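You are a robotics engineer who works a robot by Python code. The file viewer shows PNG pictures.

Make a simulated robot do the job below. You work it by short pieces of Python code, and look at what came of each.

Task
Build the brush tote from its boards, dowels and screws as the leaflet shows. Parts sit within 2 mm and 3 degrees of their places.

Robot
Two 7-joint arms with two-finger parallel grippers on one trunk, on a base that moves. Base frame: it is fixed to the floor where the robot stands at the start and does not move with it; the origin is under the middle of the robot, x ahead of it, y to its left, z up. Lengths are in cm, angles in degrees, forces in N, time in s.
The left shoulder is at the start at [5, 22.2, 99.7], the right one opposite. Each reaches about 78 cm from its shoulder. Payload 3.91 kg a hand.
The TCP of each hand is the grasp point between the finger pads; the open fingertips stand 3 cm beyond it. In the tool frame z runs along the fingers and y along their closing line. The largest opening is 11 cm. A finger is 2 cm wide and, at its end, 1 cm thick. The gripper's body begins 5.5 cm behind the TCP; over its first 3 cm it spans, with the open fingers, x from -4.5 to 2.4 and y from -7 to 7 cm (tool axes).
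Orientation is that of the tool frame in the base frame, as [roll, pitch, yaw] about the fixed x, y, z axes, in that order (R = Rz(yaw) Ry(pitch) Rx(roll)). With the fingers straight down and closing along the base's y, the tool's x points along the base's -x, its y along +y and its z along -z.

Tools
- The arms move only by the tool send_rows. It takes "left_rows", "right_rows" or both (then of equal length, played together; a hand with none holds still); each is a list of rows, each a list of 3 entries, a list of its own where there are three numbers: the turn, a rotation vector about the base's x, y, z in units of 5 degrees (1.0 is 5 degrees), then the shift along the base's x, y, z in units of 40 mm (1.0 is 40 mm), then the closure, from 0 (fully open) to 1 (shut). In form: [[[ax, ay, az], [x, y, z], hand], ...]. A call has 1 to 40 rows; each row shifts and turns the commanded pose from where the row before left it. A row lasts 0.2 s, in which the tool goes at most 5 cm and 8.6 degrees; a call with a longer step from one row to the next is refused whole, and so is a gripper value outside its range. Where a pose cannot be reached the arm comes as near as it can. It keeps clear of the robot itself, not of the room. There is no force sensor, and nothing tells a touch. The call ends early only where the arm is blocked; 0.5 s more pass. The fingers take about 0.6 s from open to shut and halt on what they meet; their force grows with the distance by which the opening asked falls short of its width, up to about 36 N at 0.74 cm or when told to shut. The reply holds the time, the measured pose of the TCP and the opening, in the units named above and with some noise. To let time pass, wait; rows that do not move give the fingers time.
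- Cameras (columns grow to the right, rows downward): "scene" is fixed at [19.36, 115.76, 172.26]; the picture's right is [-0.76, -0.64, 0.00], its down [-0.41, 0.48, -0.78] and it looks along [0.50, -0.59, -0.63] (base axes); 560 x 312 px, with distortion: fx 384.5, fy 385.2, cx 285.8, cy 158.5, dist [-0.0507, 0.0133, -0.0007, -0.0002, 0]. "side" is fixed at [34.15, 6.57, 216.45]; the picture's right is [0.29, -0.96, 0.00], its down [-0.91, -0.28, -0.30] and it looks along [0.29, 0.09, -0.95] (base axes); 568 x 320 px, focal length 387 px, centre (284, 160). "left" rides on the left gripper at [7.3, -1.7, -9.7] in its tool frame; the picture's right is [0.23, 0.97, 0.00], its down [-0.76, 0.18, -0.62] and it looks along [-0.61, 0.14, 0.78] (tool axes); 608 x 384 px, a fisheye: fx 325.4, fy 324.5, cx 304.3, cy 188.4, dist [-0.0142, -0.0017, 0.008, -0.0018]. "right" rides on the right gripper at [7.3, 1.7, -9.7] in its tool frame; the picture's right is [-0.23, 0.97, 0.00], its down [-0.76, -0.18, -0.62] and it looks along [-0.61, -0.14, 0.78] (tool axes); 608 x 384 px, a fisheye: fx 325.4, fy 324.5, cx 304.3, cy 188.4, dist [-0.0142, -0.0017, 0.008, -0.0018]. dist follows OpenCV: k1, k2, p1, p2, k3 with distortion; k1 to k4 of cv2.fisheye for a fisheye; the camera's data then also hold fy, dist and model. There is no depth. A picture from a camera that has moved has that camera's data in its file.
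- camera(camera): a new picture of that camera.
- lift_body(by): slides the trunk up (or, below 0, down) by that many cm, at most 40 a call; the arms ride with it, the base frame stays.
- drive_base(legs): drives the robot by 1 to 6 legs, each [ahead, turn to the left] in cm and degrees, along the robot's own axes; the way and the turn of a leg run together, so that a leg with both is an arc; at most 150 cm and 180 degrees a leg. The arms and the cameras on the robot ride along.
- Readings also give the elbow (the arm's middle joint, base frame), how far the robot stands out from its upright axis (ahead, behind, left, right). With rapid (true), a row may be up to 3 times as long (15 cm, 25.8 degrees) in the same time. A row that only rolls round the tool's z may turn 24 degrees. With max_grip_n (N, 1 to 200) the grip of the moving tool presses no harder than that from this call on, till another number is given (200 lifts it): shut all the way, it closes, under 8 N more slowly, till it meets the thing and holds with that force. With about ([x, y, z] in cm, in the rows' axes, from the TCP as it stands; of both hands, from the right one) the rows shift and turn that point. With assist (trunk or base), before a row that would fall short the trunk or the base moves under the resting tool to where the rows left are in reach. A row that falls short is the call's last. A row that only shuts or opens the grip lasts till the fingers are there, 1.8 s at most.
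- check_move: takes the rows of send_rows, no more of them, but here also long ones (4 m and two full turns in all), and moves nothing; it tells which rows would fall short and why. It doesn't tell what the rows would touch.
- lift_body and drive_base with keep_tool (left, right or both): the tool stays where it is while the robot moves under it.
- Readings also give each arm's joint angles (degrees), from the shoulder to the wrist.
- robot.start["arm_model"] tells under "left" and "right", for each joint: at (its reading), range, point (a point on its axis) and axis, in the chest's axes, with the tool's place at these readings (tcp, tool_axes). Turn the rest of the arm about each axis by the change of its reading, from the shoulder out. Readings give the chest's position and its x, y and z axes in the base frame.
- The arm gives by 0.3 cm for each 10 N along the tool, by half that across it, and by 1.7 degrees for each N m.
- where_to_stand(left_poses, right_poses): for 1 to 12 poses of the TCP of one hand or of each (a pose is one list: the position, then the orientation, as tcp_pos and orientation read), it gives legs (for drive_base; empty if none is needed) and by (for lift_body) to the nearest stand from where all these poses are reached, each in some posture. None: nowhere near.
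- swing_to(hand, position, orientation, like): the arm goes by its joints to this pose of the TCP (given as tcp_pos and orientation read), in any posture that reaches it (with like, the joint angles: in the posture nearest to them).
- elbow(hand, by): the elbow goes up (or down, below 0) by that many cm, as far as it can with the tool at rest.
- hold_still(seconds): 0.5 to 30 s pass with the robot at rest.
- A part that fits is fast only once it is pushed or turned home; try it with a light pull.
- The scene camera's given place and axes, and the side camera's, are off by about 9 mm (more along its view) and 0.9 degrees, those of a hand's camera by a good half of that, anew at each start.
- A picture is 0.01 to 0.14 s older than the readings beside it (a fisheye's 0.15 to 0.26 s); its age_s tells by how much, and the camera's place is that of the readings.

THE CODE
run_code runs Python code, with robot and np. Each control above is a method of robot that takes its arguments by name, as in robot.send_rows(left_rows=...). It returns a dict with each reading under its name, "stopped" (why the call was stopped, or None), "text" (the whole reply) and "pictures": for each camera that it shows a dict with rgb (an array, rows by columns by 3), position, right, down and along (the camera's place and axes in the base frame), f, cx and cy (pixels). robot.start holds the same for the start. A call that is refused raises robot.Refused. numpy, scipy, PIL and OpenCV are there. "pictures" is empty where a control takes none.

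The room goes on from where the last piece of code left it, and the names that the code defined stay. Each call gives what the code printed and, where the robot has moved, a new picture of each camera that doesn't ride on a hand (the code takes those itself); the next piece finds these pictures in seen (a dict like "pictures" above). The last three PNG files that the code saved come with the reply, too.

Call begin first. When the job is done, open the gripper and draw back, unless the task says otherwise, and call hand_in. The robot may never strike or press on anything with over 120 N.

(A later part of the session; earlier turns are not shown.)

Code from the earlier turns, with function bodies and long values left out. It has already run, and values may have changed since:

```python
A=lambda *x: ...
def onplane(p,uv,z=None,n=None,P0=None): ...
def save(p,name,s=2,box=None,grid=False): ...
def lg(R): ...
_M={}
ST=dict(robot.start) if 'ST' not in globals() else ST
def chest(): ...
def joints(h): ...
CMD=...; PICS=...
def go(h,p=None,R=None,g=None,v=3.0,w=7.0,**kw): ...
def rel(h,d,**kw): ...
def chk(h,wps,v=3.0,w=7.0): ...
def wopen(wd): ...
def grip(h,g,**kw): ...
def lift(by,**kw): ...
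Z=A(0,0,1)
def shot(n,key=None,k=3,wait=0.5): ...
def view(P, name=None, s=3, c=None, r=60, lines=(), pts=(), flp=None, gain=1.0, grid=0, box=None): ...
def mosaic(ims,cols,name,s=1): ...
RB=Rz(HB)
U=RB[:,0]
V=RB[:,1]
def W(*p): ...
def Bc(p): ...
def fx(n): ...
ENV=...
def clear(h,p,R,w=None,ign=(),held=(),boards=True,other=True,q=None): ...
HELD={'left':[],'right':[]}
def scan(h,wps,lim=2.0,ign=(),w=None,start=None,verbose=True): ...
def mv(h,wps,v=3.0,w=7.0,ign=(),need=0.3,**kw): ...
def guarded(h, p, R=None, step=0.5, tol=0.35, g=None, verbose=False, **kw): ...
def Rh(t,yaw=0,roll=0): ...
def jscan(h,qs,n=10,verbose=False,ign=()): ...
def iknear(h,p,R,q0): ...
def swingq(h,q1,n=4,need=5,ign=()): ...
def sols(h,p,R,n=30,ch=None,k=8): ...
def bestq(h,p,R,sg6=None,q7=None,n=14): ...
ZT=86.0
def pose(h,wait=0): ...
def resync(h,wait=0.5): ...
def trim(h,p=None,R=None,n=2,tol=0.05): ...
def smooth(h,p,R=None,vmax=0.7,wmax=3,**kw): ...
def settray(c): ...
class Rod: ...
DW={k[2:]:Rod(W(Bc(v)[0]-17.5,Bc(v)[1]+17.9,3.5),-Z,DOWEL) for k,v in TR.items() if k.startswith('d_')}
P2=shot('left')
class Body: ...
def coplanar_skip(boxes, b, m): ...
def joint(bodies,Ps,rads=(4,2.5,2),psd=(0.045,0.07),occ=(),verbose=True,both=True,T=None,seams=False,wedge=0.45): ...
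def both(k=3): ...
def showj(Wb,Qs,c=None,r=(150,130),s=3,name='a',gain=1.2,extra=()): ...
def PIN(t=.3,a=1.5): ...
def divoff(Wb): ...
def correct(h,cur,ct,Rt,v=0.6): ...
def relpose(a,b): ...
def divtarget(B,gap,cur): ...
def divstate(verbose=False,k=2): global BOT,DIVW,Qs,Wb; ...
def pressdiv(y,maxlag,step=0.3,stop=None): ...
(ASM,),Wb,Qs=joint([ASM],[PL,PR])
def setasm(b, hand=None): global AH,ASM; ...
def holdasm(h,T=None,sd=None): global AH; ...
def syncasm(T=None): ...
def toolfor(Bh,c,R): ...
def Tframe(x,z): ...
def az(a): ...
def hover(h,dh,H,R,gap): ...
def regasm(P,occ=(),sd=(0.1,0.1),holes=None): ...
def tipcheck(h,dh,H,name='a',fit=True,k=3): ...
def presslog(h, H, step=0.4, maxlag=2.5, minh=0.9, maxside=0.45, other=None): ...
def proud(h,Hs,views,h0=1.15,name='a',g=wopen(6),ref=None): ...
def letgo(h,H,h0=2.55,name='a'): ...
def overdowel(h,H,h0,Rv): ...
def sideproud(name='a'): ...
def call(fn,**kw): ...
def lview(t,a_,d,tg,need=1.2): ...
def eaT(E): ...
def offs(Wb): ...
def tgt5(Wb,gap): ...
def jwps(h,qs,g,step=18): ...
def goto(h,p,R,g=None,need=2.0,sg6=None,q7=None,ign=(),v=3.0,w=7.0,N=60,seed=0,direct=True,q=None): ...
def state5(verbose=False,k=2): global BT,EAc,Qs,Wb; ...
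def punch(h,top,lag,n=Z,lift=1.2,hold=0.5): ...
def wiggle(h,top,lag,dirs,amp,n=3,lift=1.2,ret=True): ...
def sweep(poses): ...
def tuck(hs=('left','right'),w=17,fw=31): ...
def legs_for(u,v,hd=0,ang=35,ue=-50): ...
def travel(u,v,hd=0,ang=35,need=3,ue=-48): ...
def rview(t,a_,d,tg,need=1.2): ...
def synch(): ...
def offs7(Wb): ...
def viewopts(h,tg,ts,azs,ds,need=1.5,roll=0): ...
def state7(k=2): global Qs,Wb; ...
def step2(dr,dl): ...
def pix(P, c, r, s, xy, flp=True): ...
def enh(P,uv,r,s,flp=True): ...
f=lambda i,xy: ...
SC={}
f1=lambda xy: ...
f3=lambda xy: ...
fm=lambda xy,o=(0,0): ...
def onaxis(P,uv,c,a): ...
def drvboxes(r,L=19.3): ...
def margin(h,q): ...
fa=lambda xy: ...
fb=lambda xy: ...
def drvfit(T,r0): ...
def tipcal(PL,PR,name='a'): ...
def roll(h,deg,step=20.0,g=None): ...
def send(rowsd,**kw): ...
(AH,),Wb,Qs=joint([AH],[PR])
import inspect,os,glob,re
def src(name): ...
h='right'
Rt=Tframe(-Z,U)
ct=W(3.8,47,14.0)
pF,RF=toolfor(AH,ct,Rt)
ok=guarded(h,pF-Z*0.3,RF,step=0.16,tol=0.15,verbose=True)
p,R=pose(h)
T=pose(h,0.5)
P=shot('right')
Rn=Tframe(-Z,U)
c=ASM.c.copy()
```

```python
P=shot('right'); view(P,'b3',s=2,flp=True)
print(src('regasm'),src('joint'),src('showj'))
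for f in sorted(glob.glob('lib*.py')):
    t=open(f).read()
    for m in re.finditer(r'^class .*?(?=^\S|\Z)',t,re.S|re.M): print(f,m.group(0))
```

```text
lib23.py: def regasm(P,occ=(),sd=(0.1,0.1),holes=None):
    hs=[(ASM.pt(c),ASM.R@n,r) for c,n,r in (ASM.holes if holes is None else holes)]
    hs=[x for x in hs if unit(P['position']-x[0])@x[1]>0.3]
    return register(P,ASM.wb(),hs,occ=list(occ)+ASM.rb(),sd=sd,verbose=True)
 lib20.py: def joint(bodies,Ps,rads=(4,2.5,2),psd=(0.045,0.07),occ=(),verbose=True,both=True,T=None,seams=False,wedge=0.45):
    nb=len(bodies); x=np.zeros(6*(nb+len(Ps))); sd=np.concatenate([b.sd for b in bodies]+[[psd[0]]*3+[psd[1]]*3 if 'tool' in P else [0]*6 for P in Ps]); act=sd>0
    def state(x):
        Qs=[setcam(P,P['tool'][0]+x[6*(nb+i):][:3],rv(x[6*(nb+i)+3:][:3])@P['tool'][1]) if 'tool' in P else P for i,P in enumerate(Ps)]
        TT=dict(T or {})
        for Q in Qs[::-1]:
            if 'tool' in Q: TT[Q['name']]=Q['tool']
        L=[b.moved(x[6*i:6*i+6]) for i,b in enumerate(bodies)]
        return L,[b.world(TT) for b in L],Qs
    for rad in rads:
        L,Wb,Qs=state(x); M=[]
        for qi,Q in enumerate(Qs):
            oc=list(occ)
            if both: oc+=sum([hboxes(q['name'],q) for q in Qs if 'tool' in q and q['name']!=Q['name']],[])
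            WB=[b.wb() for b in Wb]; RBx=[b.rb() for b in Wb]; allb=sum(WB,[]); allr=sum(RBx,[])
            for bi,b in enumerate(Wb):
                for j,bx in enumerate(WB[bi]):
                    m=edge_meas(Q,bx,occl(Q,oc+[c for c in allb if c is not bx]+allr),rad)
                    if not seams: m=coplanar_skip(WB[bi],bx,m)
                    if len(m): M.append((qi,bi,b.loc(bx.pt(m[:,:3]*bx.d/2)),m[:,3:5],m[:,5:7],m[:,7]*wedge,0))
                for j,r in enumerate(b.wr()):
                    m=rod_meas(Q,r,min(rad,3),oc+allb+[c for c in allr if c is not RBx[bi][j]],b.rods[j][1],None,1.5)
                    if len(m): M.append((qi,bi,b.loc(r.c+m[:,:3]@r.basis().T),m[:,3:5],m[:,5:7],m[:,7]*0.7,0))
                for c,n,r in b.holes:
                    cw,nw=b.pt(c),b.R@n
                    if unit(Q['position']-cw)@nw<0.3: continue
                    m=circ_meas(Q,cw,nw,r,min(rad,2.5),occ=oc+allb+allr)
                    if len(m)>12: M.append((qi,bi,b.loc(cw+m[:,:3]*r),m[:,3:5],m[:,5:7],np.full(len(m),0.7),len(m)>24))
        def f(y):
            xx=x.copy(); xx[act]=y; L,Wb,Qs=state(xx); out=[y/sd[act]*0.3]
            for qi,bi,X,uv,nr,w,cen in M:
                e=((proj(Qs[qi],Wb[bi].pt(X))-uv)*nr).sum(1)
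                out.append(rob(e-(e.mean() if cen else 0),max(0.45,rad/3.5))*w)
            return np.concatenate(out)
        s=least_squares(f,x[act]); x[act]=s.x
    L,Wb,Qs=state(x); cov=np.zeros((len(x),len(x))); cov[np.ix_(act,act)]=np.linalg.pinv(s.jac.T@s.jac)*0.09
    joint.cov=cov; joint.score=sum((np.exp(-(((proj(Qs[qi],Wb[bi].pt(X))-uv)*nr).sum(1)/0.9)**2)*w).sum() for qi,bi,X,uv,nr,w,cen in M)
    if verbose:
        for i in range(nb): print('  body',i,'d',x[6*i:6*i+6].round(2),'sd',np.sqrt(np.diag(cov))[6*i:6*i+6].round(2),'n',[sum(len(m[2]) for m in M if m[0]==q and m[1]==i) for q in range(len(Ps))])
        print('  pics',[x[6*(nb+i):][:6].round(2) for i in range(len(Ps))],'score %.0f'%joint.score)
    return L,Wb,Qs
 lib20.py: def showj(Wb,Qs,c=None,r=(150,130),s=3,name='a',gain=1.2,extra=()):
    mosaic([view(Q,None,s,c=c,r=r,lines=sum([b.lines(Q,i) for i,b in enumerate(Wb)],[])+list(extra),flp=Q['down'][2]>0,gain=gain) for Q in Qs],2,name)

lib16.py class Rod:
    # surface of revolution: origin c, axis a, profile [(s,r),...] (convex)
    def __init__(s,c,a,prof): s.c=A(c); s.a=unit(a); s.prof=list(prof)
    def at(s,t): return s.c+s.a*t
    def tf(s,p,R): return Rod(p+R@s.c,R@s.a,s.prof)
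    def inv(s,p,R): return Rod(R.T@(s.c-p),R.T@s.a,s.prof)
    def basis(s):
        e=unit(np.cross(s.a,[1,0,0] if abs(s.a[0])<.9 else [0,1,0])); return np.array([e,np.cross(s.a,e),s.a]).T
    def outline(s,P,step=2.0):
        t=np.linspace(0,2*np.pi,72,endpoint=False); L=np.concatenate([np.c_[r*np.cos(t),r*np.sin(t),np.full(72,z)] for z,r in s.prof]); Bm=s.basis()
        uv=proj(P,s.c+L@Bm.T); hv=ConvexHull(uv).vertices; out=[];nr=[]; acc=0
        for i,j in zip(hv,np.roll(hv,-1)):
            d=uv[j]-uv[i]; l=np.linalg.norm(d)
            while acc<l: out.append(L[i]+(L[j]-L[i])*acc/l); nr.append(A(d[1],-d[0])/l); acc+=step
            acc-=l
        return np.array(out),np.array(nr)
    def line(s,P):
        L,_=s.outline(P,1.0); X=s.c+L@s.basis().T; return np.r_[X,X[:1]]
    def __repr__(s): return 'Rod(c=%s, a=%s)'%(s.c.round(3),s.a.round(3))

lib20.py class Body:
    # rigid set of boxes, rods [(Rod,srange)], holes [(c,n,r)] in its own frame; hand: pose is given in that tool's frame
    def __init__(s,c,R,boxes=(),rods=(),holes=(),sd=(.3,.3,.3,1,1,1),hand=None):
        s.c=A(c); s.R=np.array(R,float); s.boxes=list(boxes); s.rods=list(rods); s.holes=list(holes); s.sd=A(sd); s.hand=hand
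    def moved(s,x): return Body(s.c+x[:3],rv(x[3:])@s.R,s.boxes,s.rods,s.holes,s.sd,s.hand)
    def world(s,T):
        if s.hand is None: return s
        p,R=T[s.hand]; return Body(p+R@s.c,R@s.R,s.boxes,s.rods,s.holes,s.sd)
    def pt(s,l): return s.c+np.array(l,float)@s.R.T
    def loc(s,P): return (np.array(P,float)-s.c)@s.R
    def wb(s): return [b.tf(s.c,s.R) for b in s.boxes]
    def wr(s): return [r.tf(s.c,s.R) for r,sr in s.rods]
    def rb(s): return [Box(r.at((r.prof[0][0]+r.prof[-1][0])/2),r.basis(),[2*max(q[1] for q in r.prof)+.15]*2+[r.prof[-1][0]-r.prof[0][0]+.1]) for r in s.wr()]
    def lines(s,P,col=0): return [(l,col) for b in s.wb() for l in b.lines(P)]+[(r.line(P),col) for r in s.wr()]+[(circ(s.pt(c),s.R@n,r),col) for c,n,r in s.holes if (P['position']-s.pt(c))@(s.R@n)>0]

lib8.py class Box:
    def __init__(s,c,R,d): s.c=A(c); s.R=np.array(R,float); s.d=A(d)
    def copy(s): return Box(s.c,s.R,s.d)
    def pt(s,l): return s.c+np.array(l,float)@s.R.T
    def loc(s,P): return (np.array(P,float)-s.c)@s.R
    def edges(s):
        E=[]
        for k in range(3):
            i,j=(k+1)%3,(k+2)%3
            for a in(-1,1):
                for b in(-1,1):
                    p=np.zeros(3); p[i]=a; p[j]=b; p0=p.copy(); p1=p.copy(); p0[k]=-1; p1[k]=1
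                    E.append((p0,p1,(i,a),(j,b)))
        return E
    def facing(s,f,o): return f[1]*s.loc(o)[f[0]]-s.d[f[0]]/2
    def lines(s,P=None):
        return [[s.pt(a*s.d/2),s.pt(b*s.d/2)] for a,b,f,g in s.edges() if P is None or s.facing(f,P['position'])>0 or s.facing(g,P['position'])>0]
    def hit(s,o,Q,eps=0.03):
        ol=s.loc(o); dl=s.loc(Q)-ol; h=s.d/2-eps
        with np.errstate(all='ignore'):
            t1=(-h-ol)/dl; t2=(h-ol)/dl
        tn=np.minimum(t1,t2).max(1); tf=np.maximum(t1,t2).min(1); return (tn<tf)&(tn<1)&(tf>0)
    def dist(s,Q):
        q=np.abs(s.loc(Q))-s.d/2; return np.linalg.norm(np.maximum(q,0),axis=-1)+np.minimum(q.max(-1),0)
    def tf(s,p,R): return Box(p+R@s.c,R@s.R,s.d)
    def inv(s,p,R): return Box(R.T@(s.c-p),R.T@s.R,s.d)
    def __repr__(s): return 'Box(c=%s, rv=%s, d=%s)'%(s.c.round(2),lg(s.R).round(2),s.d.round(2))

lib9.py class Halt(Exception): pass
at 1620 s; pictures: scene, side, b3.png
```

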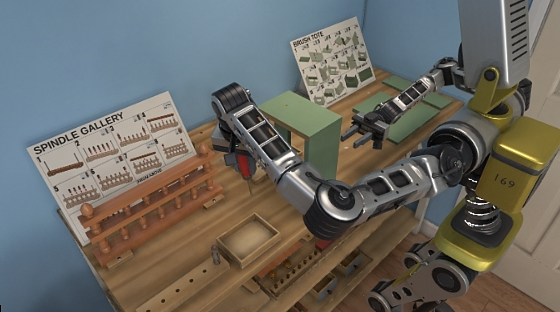

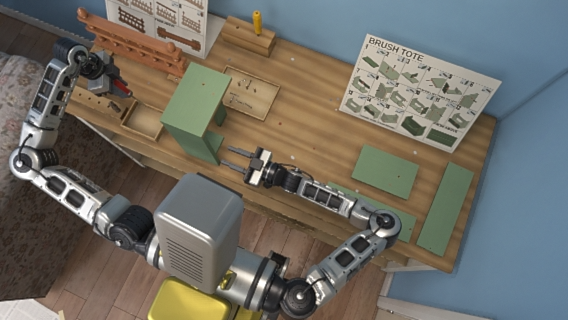

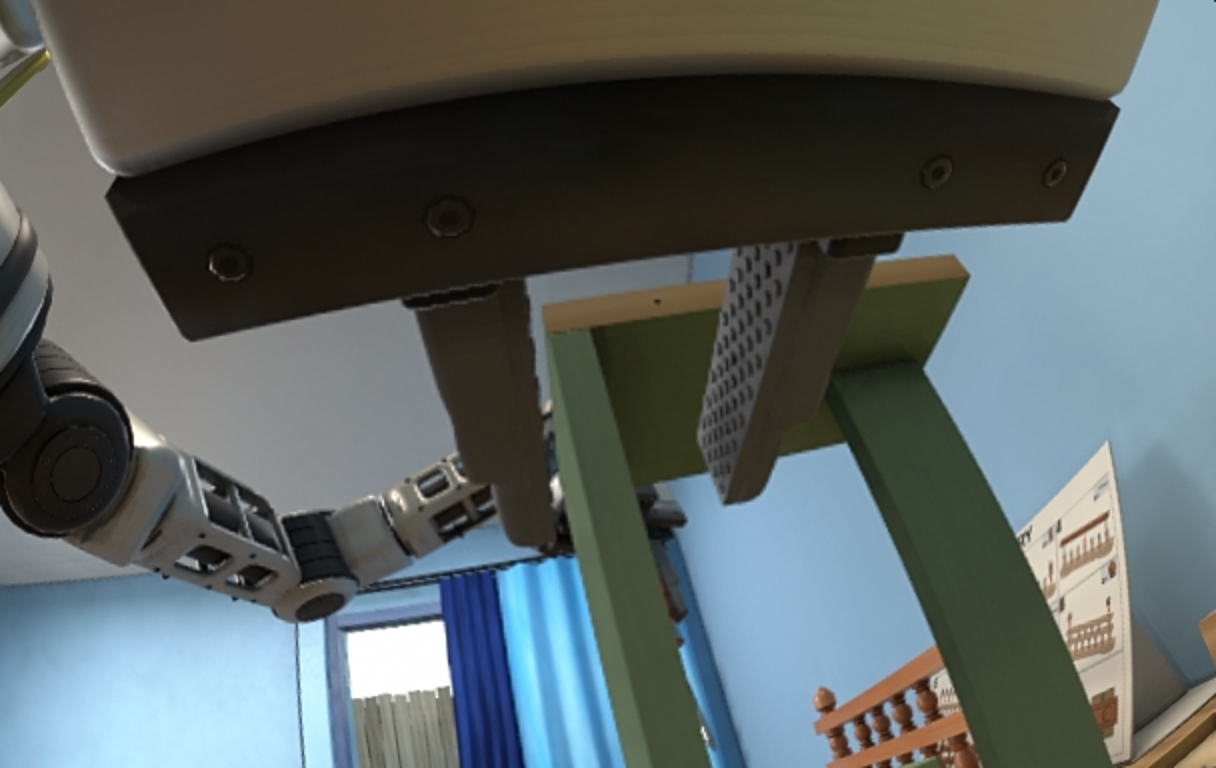

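```python
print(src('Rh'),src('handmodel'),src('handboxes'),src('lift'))
h='right'
R=Rh(52,0,180); pc=W(27.45,32.8,0.8); pt=pc-R@A(-1,0,3)
print(Bc(pt)); c=clear(h,pt,R,2.5); print(sorted([(round(v,1),k) for k,v in c.items()])[:8])
L=sols(h,pt,R)
R2=Rh(85,75,180); p2=W(16,36,33); print('hole view'); L=sols(h,p2,R2)
print(Bc(chest()[0]))
```

```text
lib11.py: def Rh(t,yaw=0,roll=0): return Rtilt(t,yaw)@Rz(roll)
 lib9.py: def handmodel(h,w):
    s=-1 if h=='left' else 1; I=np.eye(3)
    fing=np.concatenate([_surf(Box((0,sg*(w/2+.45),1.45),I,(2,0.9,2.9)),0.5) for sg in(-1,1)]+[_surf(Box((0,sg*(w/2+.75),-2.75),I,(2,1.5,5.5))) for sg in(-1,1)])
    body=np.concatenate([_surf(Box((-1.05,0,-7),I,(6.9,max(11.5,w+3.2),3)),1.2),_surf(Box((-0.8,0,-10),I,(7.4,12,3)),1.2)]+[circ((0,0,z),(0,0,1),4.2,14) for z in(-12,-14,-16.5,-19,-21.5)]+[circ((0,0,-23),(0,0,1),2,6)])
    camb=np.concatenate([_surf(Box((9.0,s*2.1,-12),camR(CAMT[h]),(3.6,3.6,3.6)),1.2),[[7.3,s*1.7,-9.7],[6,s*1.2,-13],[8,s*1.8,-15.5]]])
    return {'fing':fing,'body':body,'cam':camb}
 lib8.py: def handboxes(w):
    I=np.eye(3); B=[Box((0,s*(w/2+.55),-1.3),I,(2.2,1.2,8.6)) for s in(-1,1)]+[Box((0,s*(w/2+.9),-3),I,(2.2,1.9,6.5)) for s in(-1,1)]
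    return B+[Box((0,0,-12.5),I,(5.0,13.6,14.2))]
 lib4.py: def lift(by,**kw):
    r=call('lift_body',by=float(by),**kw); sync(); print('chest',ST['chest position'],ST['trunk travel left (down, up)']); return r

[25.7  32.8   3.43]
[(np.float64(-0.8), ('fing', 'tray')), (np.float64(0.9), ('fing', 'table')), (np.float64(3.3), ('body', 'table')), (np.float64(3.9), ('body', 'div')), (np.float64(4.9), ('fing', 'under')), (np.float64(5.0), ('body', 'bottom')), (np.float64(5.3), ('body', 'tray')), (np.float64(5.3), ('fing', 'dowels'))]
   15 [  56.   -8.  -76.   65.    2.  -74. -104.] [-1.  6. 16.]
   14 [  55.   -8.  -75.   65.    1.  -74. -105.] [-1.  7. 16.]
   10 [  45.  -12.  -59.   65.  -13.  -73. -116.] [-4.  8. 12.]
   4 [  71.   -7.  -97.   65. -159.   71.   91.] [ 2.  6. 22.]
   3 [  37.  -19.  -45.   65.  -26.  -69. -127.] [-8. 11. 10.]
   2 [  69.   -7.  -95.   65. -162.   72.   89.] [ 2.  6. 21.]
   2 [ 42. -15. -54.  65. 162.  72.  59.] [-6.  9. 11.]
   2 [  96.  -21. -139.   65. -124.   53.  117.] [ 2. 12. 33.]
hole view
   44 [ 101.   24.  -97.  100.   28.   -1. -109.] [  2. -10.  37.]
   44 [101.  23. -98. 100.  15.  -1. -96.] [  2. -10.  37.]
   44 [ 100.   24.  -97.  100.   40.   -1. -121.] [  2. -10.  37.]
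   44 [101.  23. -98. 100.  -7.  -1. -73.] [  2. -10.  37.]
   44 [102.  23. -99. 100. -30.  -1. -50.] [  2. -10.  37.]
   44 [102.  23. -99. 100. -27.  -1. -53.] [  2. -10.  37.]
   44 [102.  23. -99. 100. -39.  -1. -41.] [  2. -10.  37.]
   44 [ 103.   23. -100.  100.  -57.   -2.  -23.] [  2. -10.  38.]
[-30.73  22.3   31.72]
at 1620 s; pictures: none, as the robot has not moved
```

```python
h='right'
R2=Rh(70,65,180); p2=W(13,31,33)
L=sols(h,p2,R2,k=4)
q=bestq(h,p2,R2,sg6=-1); print(q.round(0))
mv(h,[(W(8,27,28),CMD[h][1],None)],need=3)
print(joints(h).round(0), jscan(h,[q]))
```

```text
29 [ 121.   29. -108.  114.   56.  -15. -119.] [ -2. -13.  45.]
   29 [  64.   15.  -45.  114. -122.   65.   15.] [ 1. -6. 20.]
   29 [  95.   31.  -80.  114. -114.   35.   35.] [  1. -13.  34.]
   29 [ 116.   30. -103.  114. -119.   19.   53.] [ -1. -13.  43.]
[ 112.   31.  -99.  114.   63.  -22. -131.]
[ 103.   41. -112.  115.   43.   24.   46.] (np.float64(6.3), ('fing', 'endA'))
at 1622 s; pictures: scene, side
```

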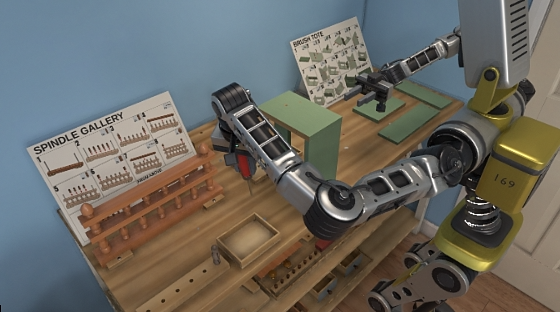

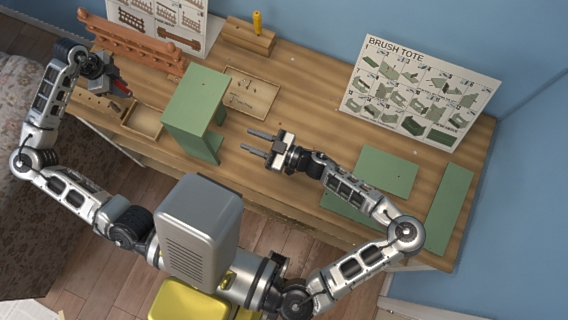

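```python
swingq(h,q,n=4,need=4); go(h,p2,R2,g=wopen(7)); print(joints(h).round(0))
P=shot('right',key='top1'); 
b=ASM; b.sd=PIN(.3,1)
L_,Wb,Qs=joint([b],[P]); showj(Wb,Qs,r=(304,192),s=2,name='b4')
print(Bc(Wb[0].c),(RB.T@Wb[0].R).round(3),ASM.holes)
```

```text
swung (np.float64(6.3), ('fing', 'endA')) [ 112.   31.  -99.  114.   63.  -22. -131.] asked [ 112.   31.  -99.  114.   63.  -22. -131.]
[ 112.   31.  -99.  114.   63.  -22. -131.]
  body 0 d [0.04 0.01 0.04 0.2  0.12 0.55] sd [0.05 0.02 0.05 0.07 0.09 0.09] n [263]
  pics [array([-0.  , -0.03, -0.  , -0.07, -0.  , -0.11])] score 106
[ 3.71 47.01 14.04] [[-0.   -0.01  1.  ]
 [ 0.    1.    0.01]
 [-1.    0.   -0.  ]] []
at 1629 s; pictures: scene, side
```

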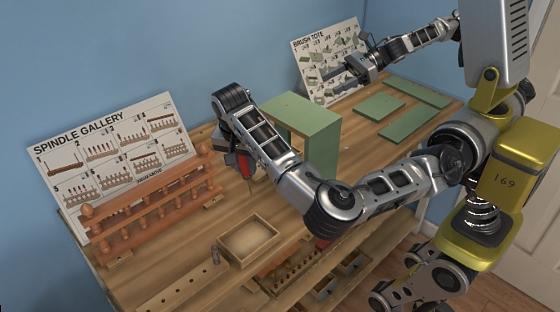

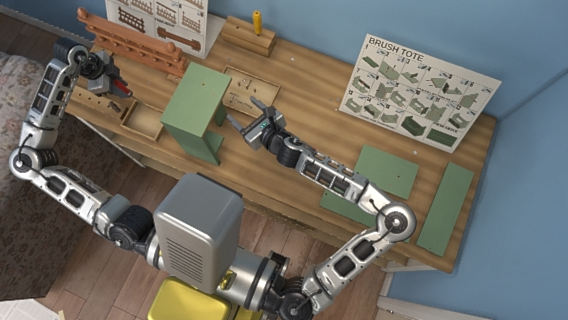

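View /workdir/runs/start0/b4.png

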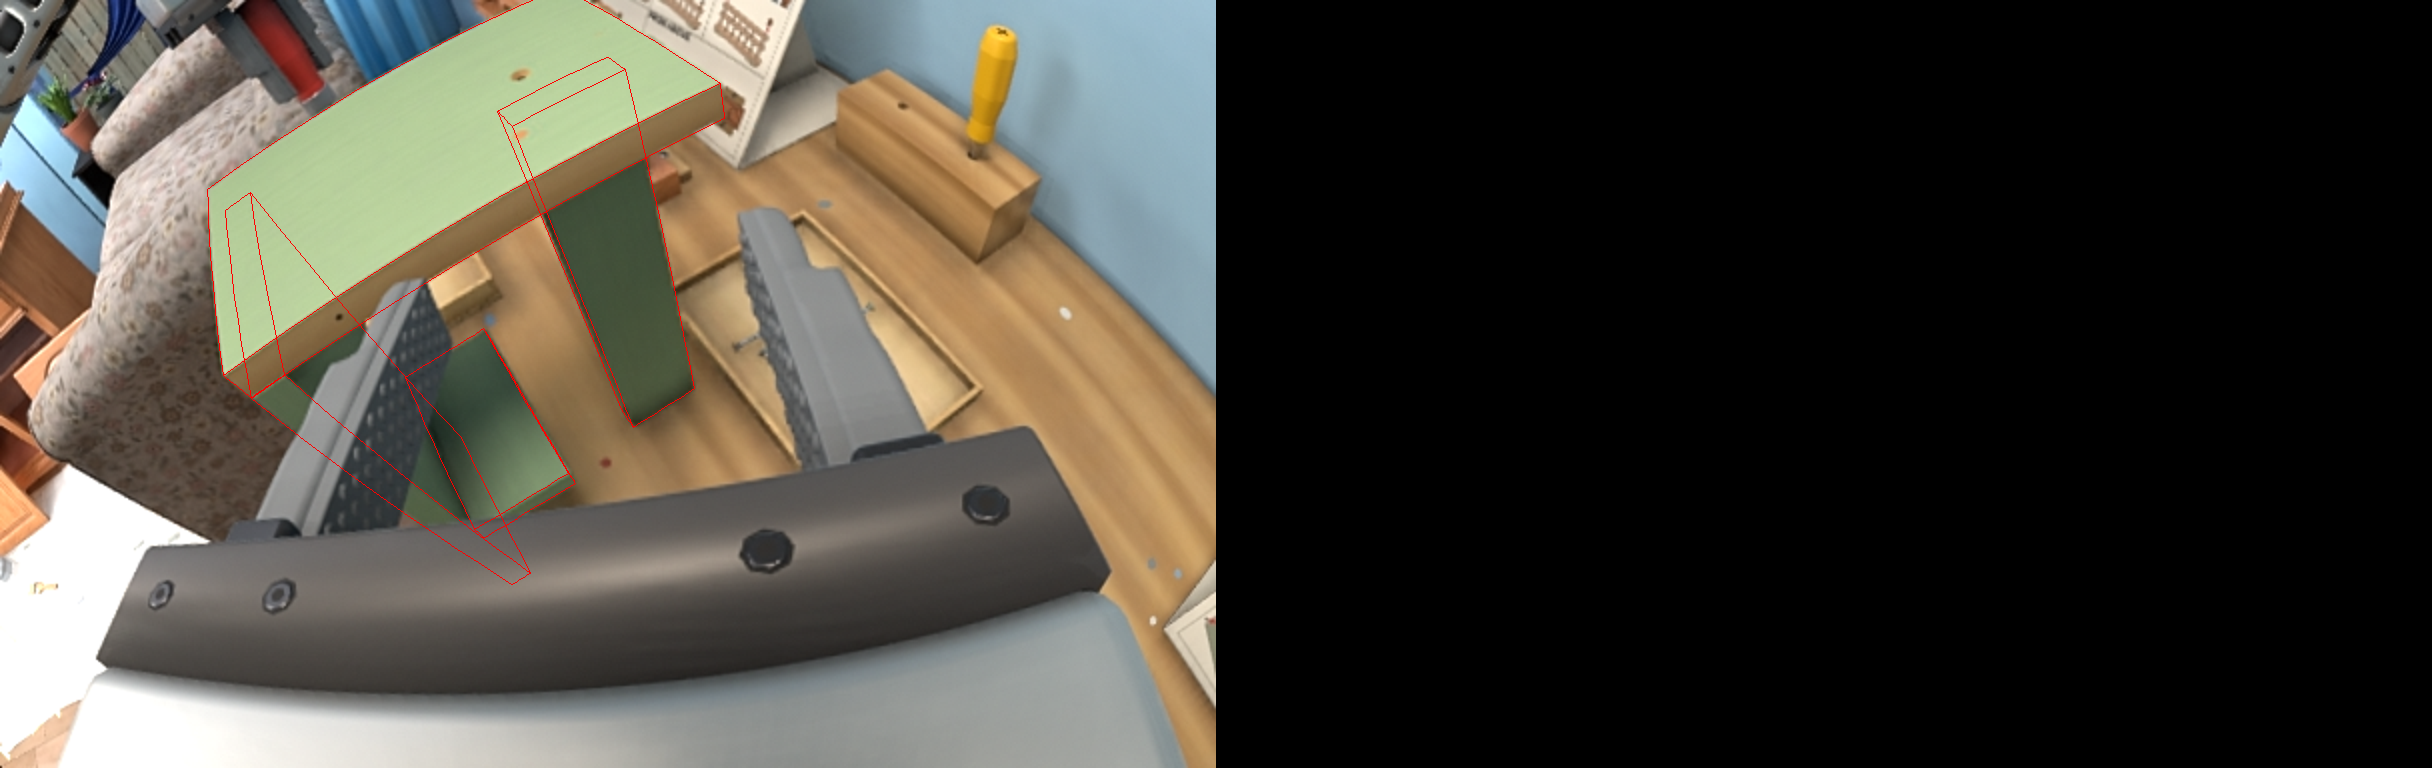

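```python
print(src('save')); print(save, [ (f,os.path.getsize(f)) for f in sorted(glob.glob('*.png'),key=os.path.getmtime)[-6:]])
```

```text
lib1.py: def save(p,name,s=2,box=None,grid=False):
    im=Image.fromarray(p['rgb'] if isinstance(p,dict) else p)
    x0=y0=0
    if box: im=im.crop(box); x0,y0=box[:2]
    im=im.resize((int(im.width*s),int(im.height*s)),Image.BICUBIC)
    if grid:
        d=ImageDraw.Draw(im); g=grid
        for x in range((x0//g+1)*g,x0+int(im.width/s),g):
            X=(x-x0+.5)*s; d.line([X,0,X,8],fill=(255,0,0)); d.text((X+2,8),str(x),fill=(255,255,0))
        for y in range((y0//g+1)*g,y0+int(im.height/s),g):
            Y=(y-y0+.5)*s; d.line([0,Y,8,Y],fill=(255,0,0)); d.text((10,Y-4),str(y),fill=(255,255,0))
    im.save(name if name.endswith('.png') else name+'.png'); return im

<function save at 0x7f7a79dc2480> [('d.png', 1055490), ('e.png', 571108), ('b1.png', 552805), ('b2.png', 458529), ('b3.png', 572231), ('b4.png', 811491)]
at 1629 s; pictures: none, as the robot has not moved
```

```python
setasm(Body(Wb[0].c,Wb[0].R,ASM.boxes,ASM.rods,ASM.holes,PIN(.3,1)))
Q=Qs[0]
X=onplane(Q,A(339/2-.5,317/2-.5),n=ASM.R[:,1],P0=ASM.pt((0,-6.5,0))); print('pilot',ASM.loc(X))
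X=onplane(Q,A(520/2-.5,74.5/2-.5),n=ASM.R[:,0],P0=ASM.pt((-15.6,0,0))); print('csk',ASM.loc(X),Bc(X[0]))
mosaic([view(Q,None,12,c=ASM.pt((-15.6,0,14)),r=20,flp=False),view(Q,None,12,c=ASM.pt((-14.8,-6.5,3.7)),r=20,flp=False),view(Q,None,6,c=ASM.pt((-14,-6.5,0)),r=40,flp=False,gain=1.4)],3,'b5')
R=Rh(52,0,180); pc=W(27.45,32.8,0.8); pt=pc-R@A(-1,0,3)
goto(h,pt-R[:,2]*5+Z*3,R,g=wopen(3.0),sg6=-1); print(joints(h).round(0))
P=shot('right')
tb=ENV['tray']; view(P,'b6',s=2,lines=tb.lines(P)+[[pc-V*1.5,pc+V*1.5]],flp=False)
```

```text
pilot [[-14.81  -6.5    3.72]]
csk [[-15.6    0.05  14.03]] [17.79 47.14 29.6 ]
[  82.   -5. -101.   81.   30.  -81.  -82.]
at 1632 s; pictures: scene, side, b5.png, b6.png
```

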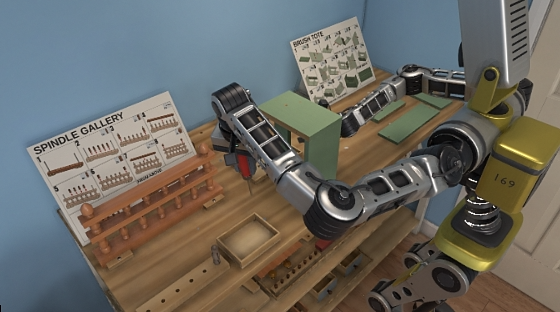

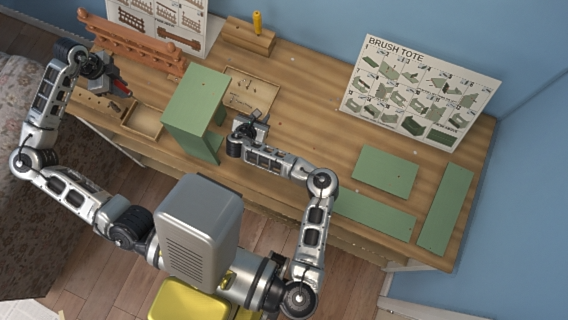

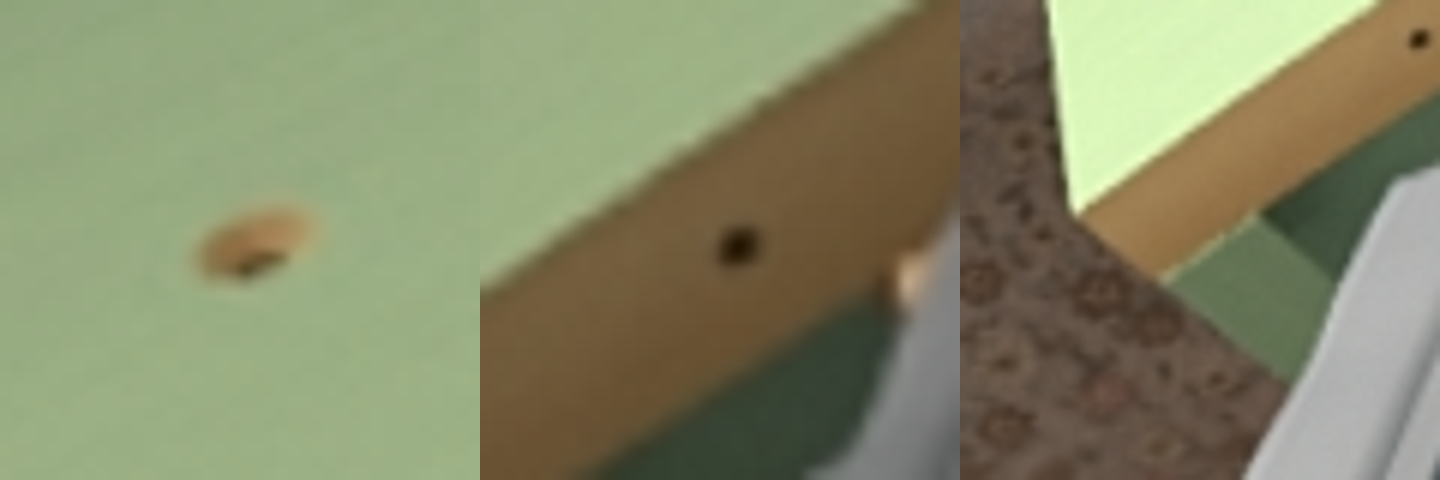

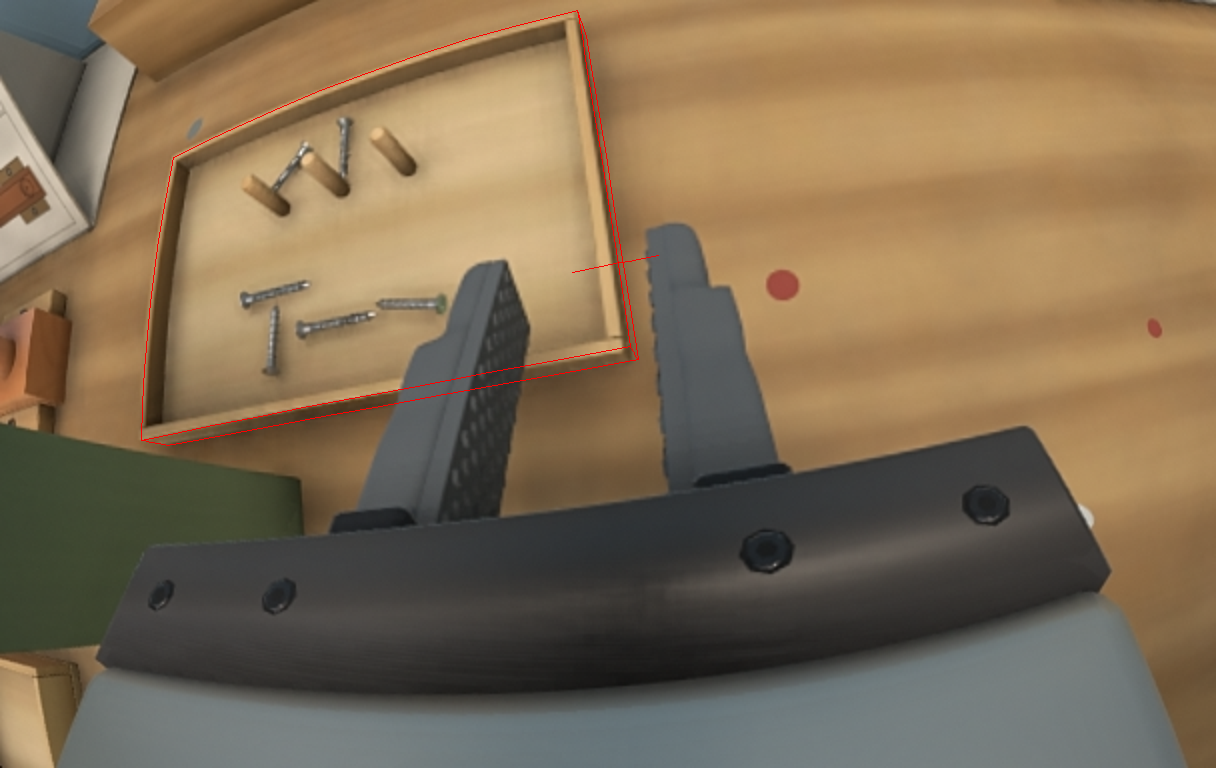

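```python
d1=-V*13; d2=U*(22-31.65)+V*(13-43.7)
wps=[(pt+Z*3.5,R,None),(pt,R,None),(pt+d1,R,None),(pt+d2,R,None)]
print(chk(h,wps)); print(scan(h,wps,ign=('tray','dowels')))
```

```text
every row is in reach
  near: fing/table 0.9@1
0.8615661475325562
at 1632 s; pictures: scene, side
```

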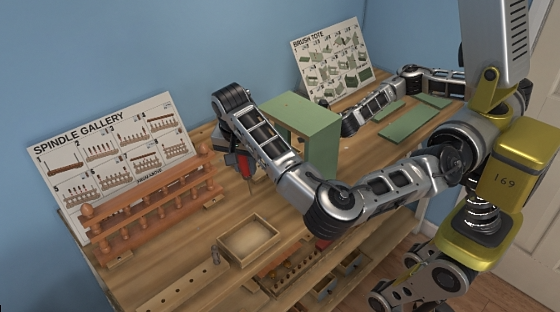

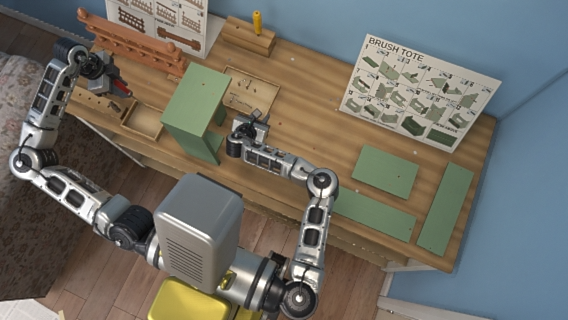

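```python
go(h,pt+Z*3.0,R,g=wopen(2.2),v=2); trim(h,pt+Z*3.0,R); go(h,pt,R,v=1); trim(h,pt,R,n=1)
grip(h,1.0,max_grip_n=20); print(ST['right_grip_width'],Bc(pose(h,0.5)[0]))
assert 0.15<ST['right_grip_width']<0.7
smooth(h,pt+d1); P1=shot('right')
smooth(h,pt+d2); P2=shot('right')
mosaic([view(P1,None,1.5,flp=False),view(P2,None,1.5,flp=False)],2,'b7'); print(Bc(pose(h)[0]),joints(h).round(0))
```

```text
0.46 [25.79 32.63  3.41]
Traceback (most recent call last):
  File "code225", line 5, in <module>
    smooth(h,pt+d2); P2=shot('right')
    ~~~~~~^^^^^^^^^
  File "code73", line 6, in smooth
    rows=[[[float(a) for a in r*x/5],[float(a) for a in d*x/4],GR[h]] for x in s]; assert n<=40,n
                                                                                          ^^^^^
AssertionError: 46
at 1645 s; pictures: scene, side
```

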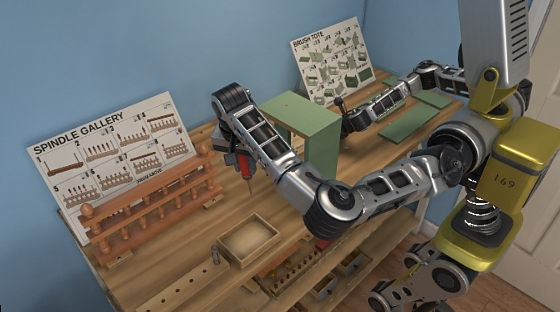

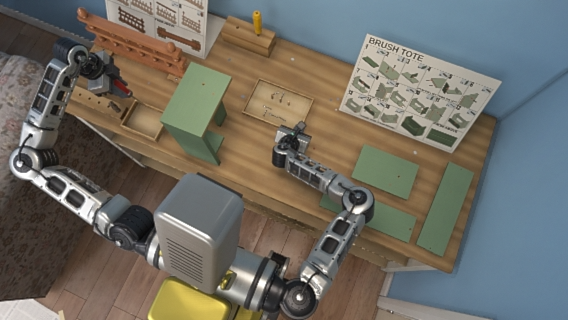

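```python
smooth(h,pt+(d1+d2)/2); smooth(h,pt+d2); P2=shot('right')
mosaic([view(P1,None,1.5,flp=False),view(P2,None,1.5,flp=False)],2,'b7'); print(Bc(pose(h)[0]),joints(h).round(0))
```

```text
[16.11  1.96  3.5 ] [  80.   54. -116.  123.    8.  -66.  -78.]
at 1655 s; pictures: scene, side, b7.png
```

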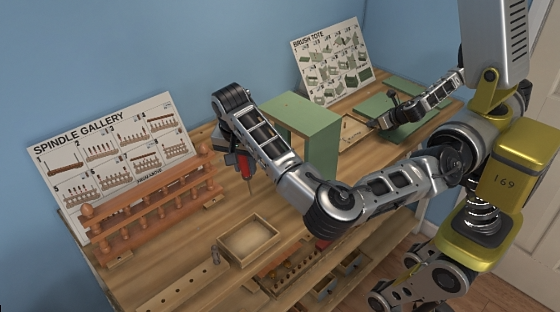

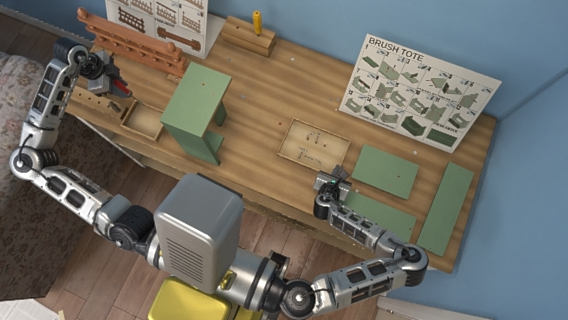

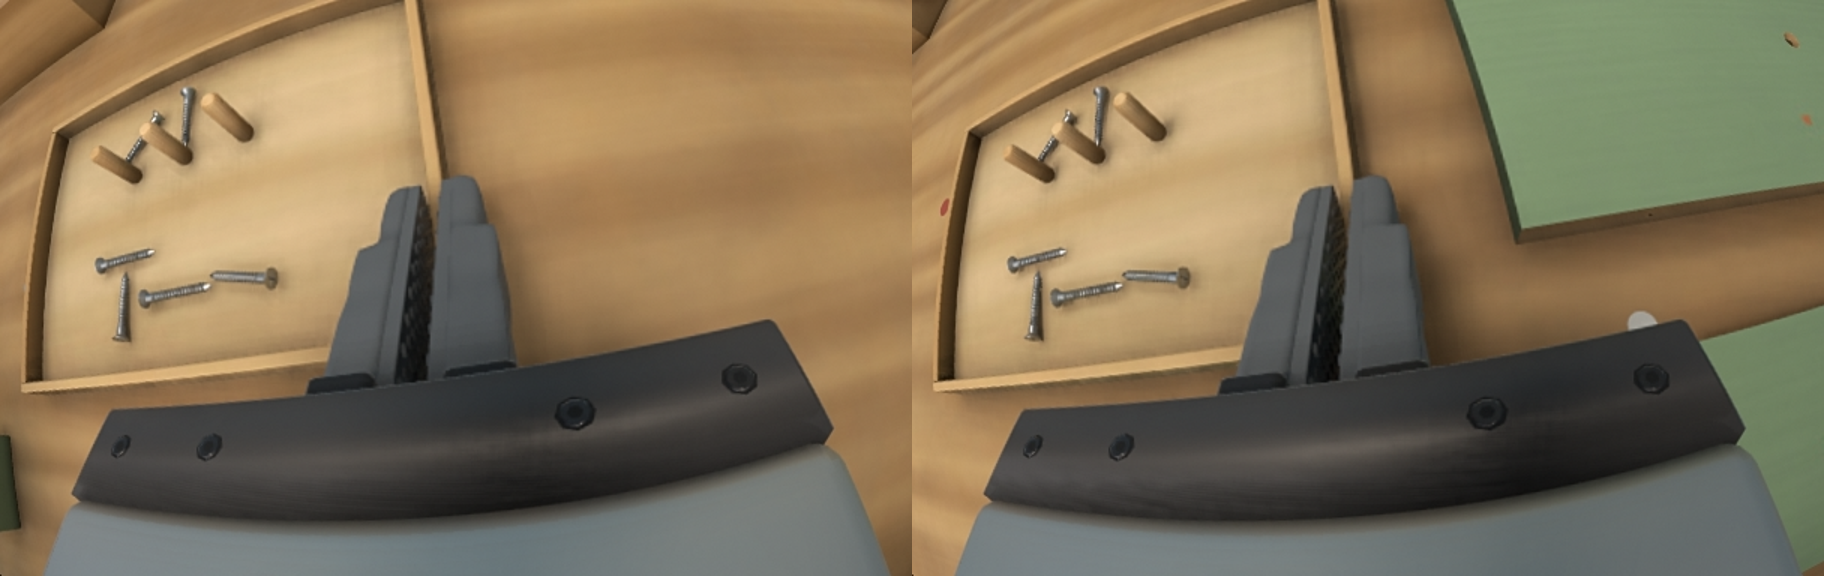

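```python
grip(h,wopen(2.0),max_grip_n=200); rel(h,Z*4,v=1.5)
dsh=d2.copy(); settray((22.05,12.9))
for k in DW: DW[k]=Rod(DW[k].c+dsh,DW[k].a,DW[k].prof)
SC={k:(a+dsh,b+dsh) for k,(a,b) in SC.items()}
go(h,W(14,8,16),Rh(40,10,180))
lift(6.2)
hd,tp=SC['s3']; print(Bc(hd),Bc(tp))
Rp=Rh(0,88,180); pp=(hd+tp)/2+Z*9
L=sols(h,pp,Rp); print(joints(h).round(0), _M[h]['rng'])
```

```text
chest [27.18, 25.3, 124.0] [-48.2, 0.0]
[18.04 14.78  0.96] [17.87 11.38  0.85]
   26 [  98.   20. -120.   84.  -78.   64.  -29.] [ 3. -8. 41.]
   21 [  68.   24.  -75.   84. -111.   93.  -31.] [  1. -10.  28.]
   8 [  54.   18.  -53.   84.   51. -107.  141.] [-1. -7. 22.]
   4 [  50.   14.  -46.   84. -136.  111.  -42.] [-2. -6. 20.]
   3 [ 111.    9. -143.   84.  -54.   48.  -37.] [ 3. -3. 47.]
   3 [  49.   13.  -44.   84. -138.  112.  -44.] [-3. -5. 20.]
   2 [ 112.    8. -144.   84.  -53.   47.  -38.] [ 3. -3. 48.]
   2 [  47.   12.  -41.   84. -141.  113.  -45.] [-3. -4. 19.]
[ 103.   51. -108.  131.   51.  -68.  -99.] [[ -66.  170.]
 [ -23.  147.]
 [-147.  147.]
 [   2.  144.]
 [-164.  164.]
 [-115.  115.]
 [-172.  172.]]
at 1659 s; pictures: scene, side
```

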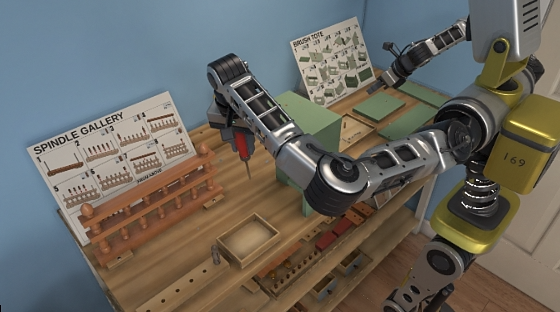

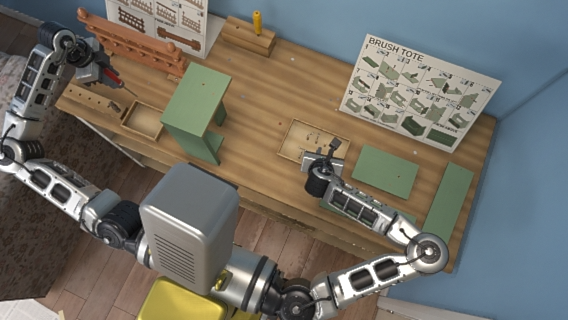

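```python
q=iknear(h,pp+Z*6,Rp,A(100,20,-120,88,-78,64,-29)); print(q.round(0),jscan(h,[q],verbose=True))
swingq(h,q,n=4,need=4); mv(h,[(pp-V*1,Rp,wopen(5))]); print(joints(h).round(0))
P=shot('right',key='sc1')
view(P,'b8',s=3,flp=False,pts=[x for v in SC.values() for x in v])
```

```text
[18. 12. 25.] [ 0.7  0.3 -0.6] el [ -4. -20.  42.] ('upper', 'wallR') 17.5
   [20. 17. 28.] [ 0.7  0.5 -0.4] el [ -3. -19.  43.] ('upper', 'wallR') 18.6
   [20. 21. 30.] [ 0.7  0.7 -0.3] el [ -2. -18.  43.] ('fing', 'endA') 16.4
   [19. 24. 31.] [ 0.5  0.8 -0.3] el [ -2. -17.  43.] ('fing', 'endA') 12.9
   [17. 26. 29.] [ 0.3  0.9 -0.3] el [ -1. -16.  43.] ('fing', 'endA') 10.6
   [15. 27. 27.] [ 0.1  0.9 -0.4] el [ -0. -15.  44.] ('fing', 'endA') 10.2
   [14. 26. 23.] [ 0.   0.8 -0.6] el [  1. -13.  44.] ('fing', 'endA') 12.9
   [14. 23. 20.] [-0.1  0.6 -0.8] el [  1. -12.  44.] ('fing', 'tray') 14.9
   [15. 18. 17.] [-0.1  0.3 -0.9] el [  2. -11.  44.] ('fing', 'dowels') 10.4
   [18. 13. 16.] [ 0.  0. -1.] el [ 2. -9. 44.] ('fing', 'dowels') 9.3
[ 105.   22. -118.   86.  -74.   70.  -29.] (np.float64(9.3), ('fing', 'dowels'))
 swung (np.float64(9.3), ('fing', 'dowels')) [ 105.   22. -116.   86.  -74.   71.  -30.] asked [ 105.   22. -118.   86.  -74.   70.  -29.]
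[  98.   22. -119.   85.  -80.   65.  -29.]
at 1667 s; pictures: scene, side, b8.png
```

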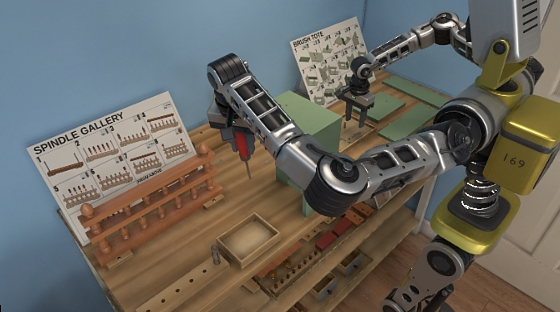

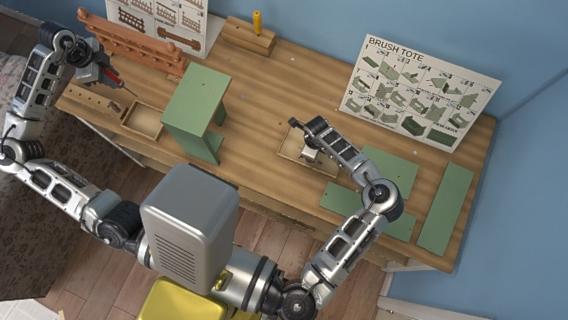

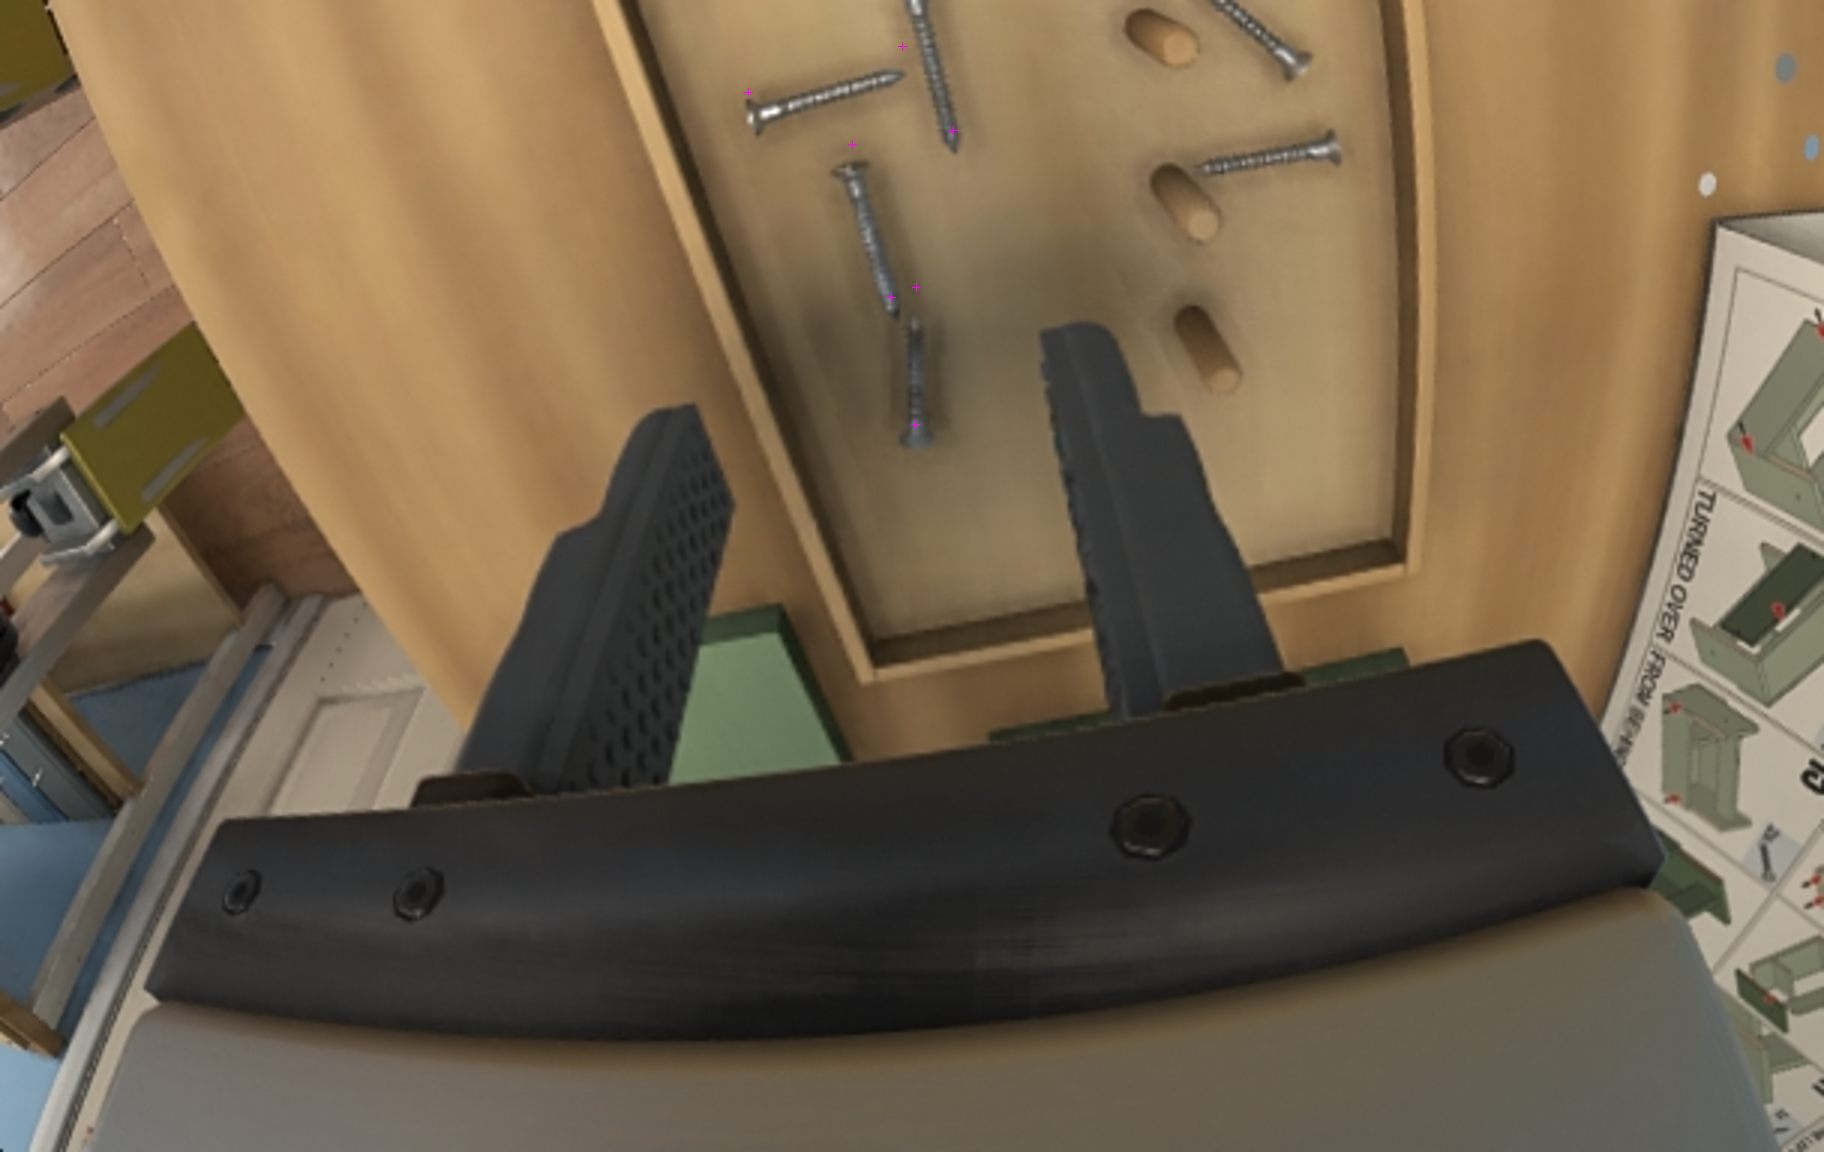

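```python
Ps=[P]
for d in (V*5+U*0,V*3+U*7):
    mv(h,[(pp-V*1+d,Rp,wopen(9))]); Ps.append(shot('right'))
PICS['sc2']=Ps[1]; PICS['sc3']=Ps[2]
cen=W(21.5,13.5,0.9)
for i,Q in enumerate(Ps[1:]): view(Q,'c%d'%i,s=6,c=cen,r=(135,100),flp=False,grid=20)
```

```text
at 1669 s; pictures: scene, side, c0.png, c1.png
```

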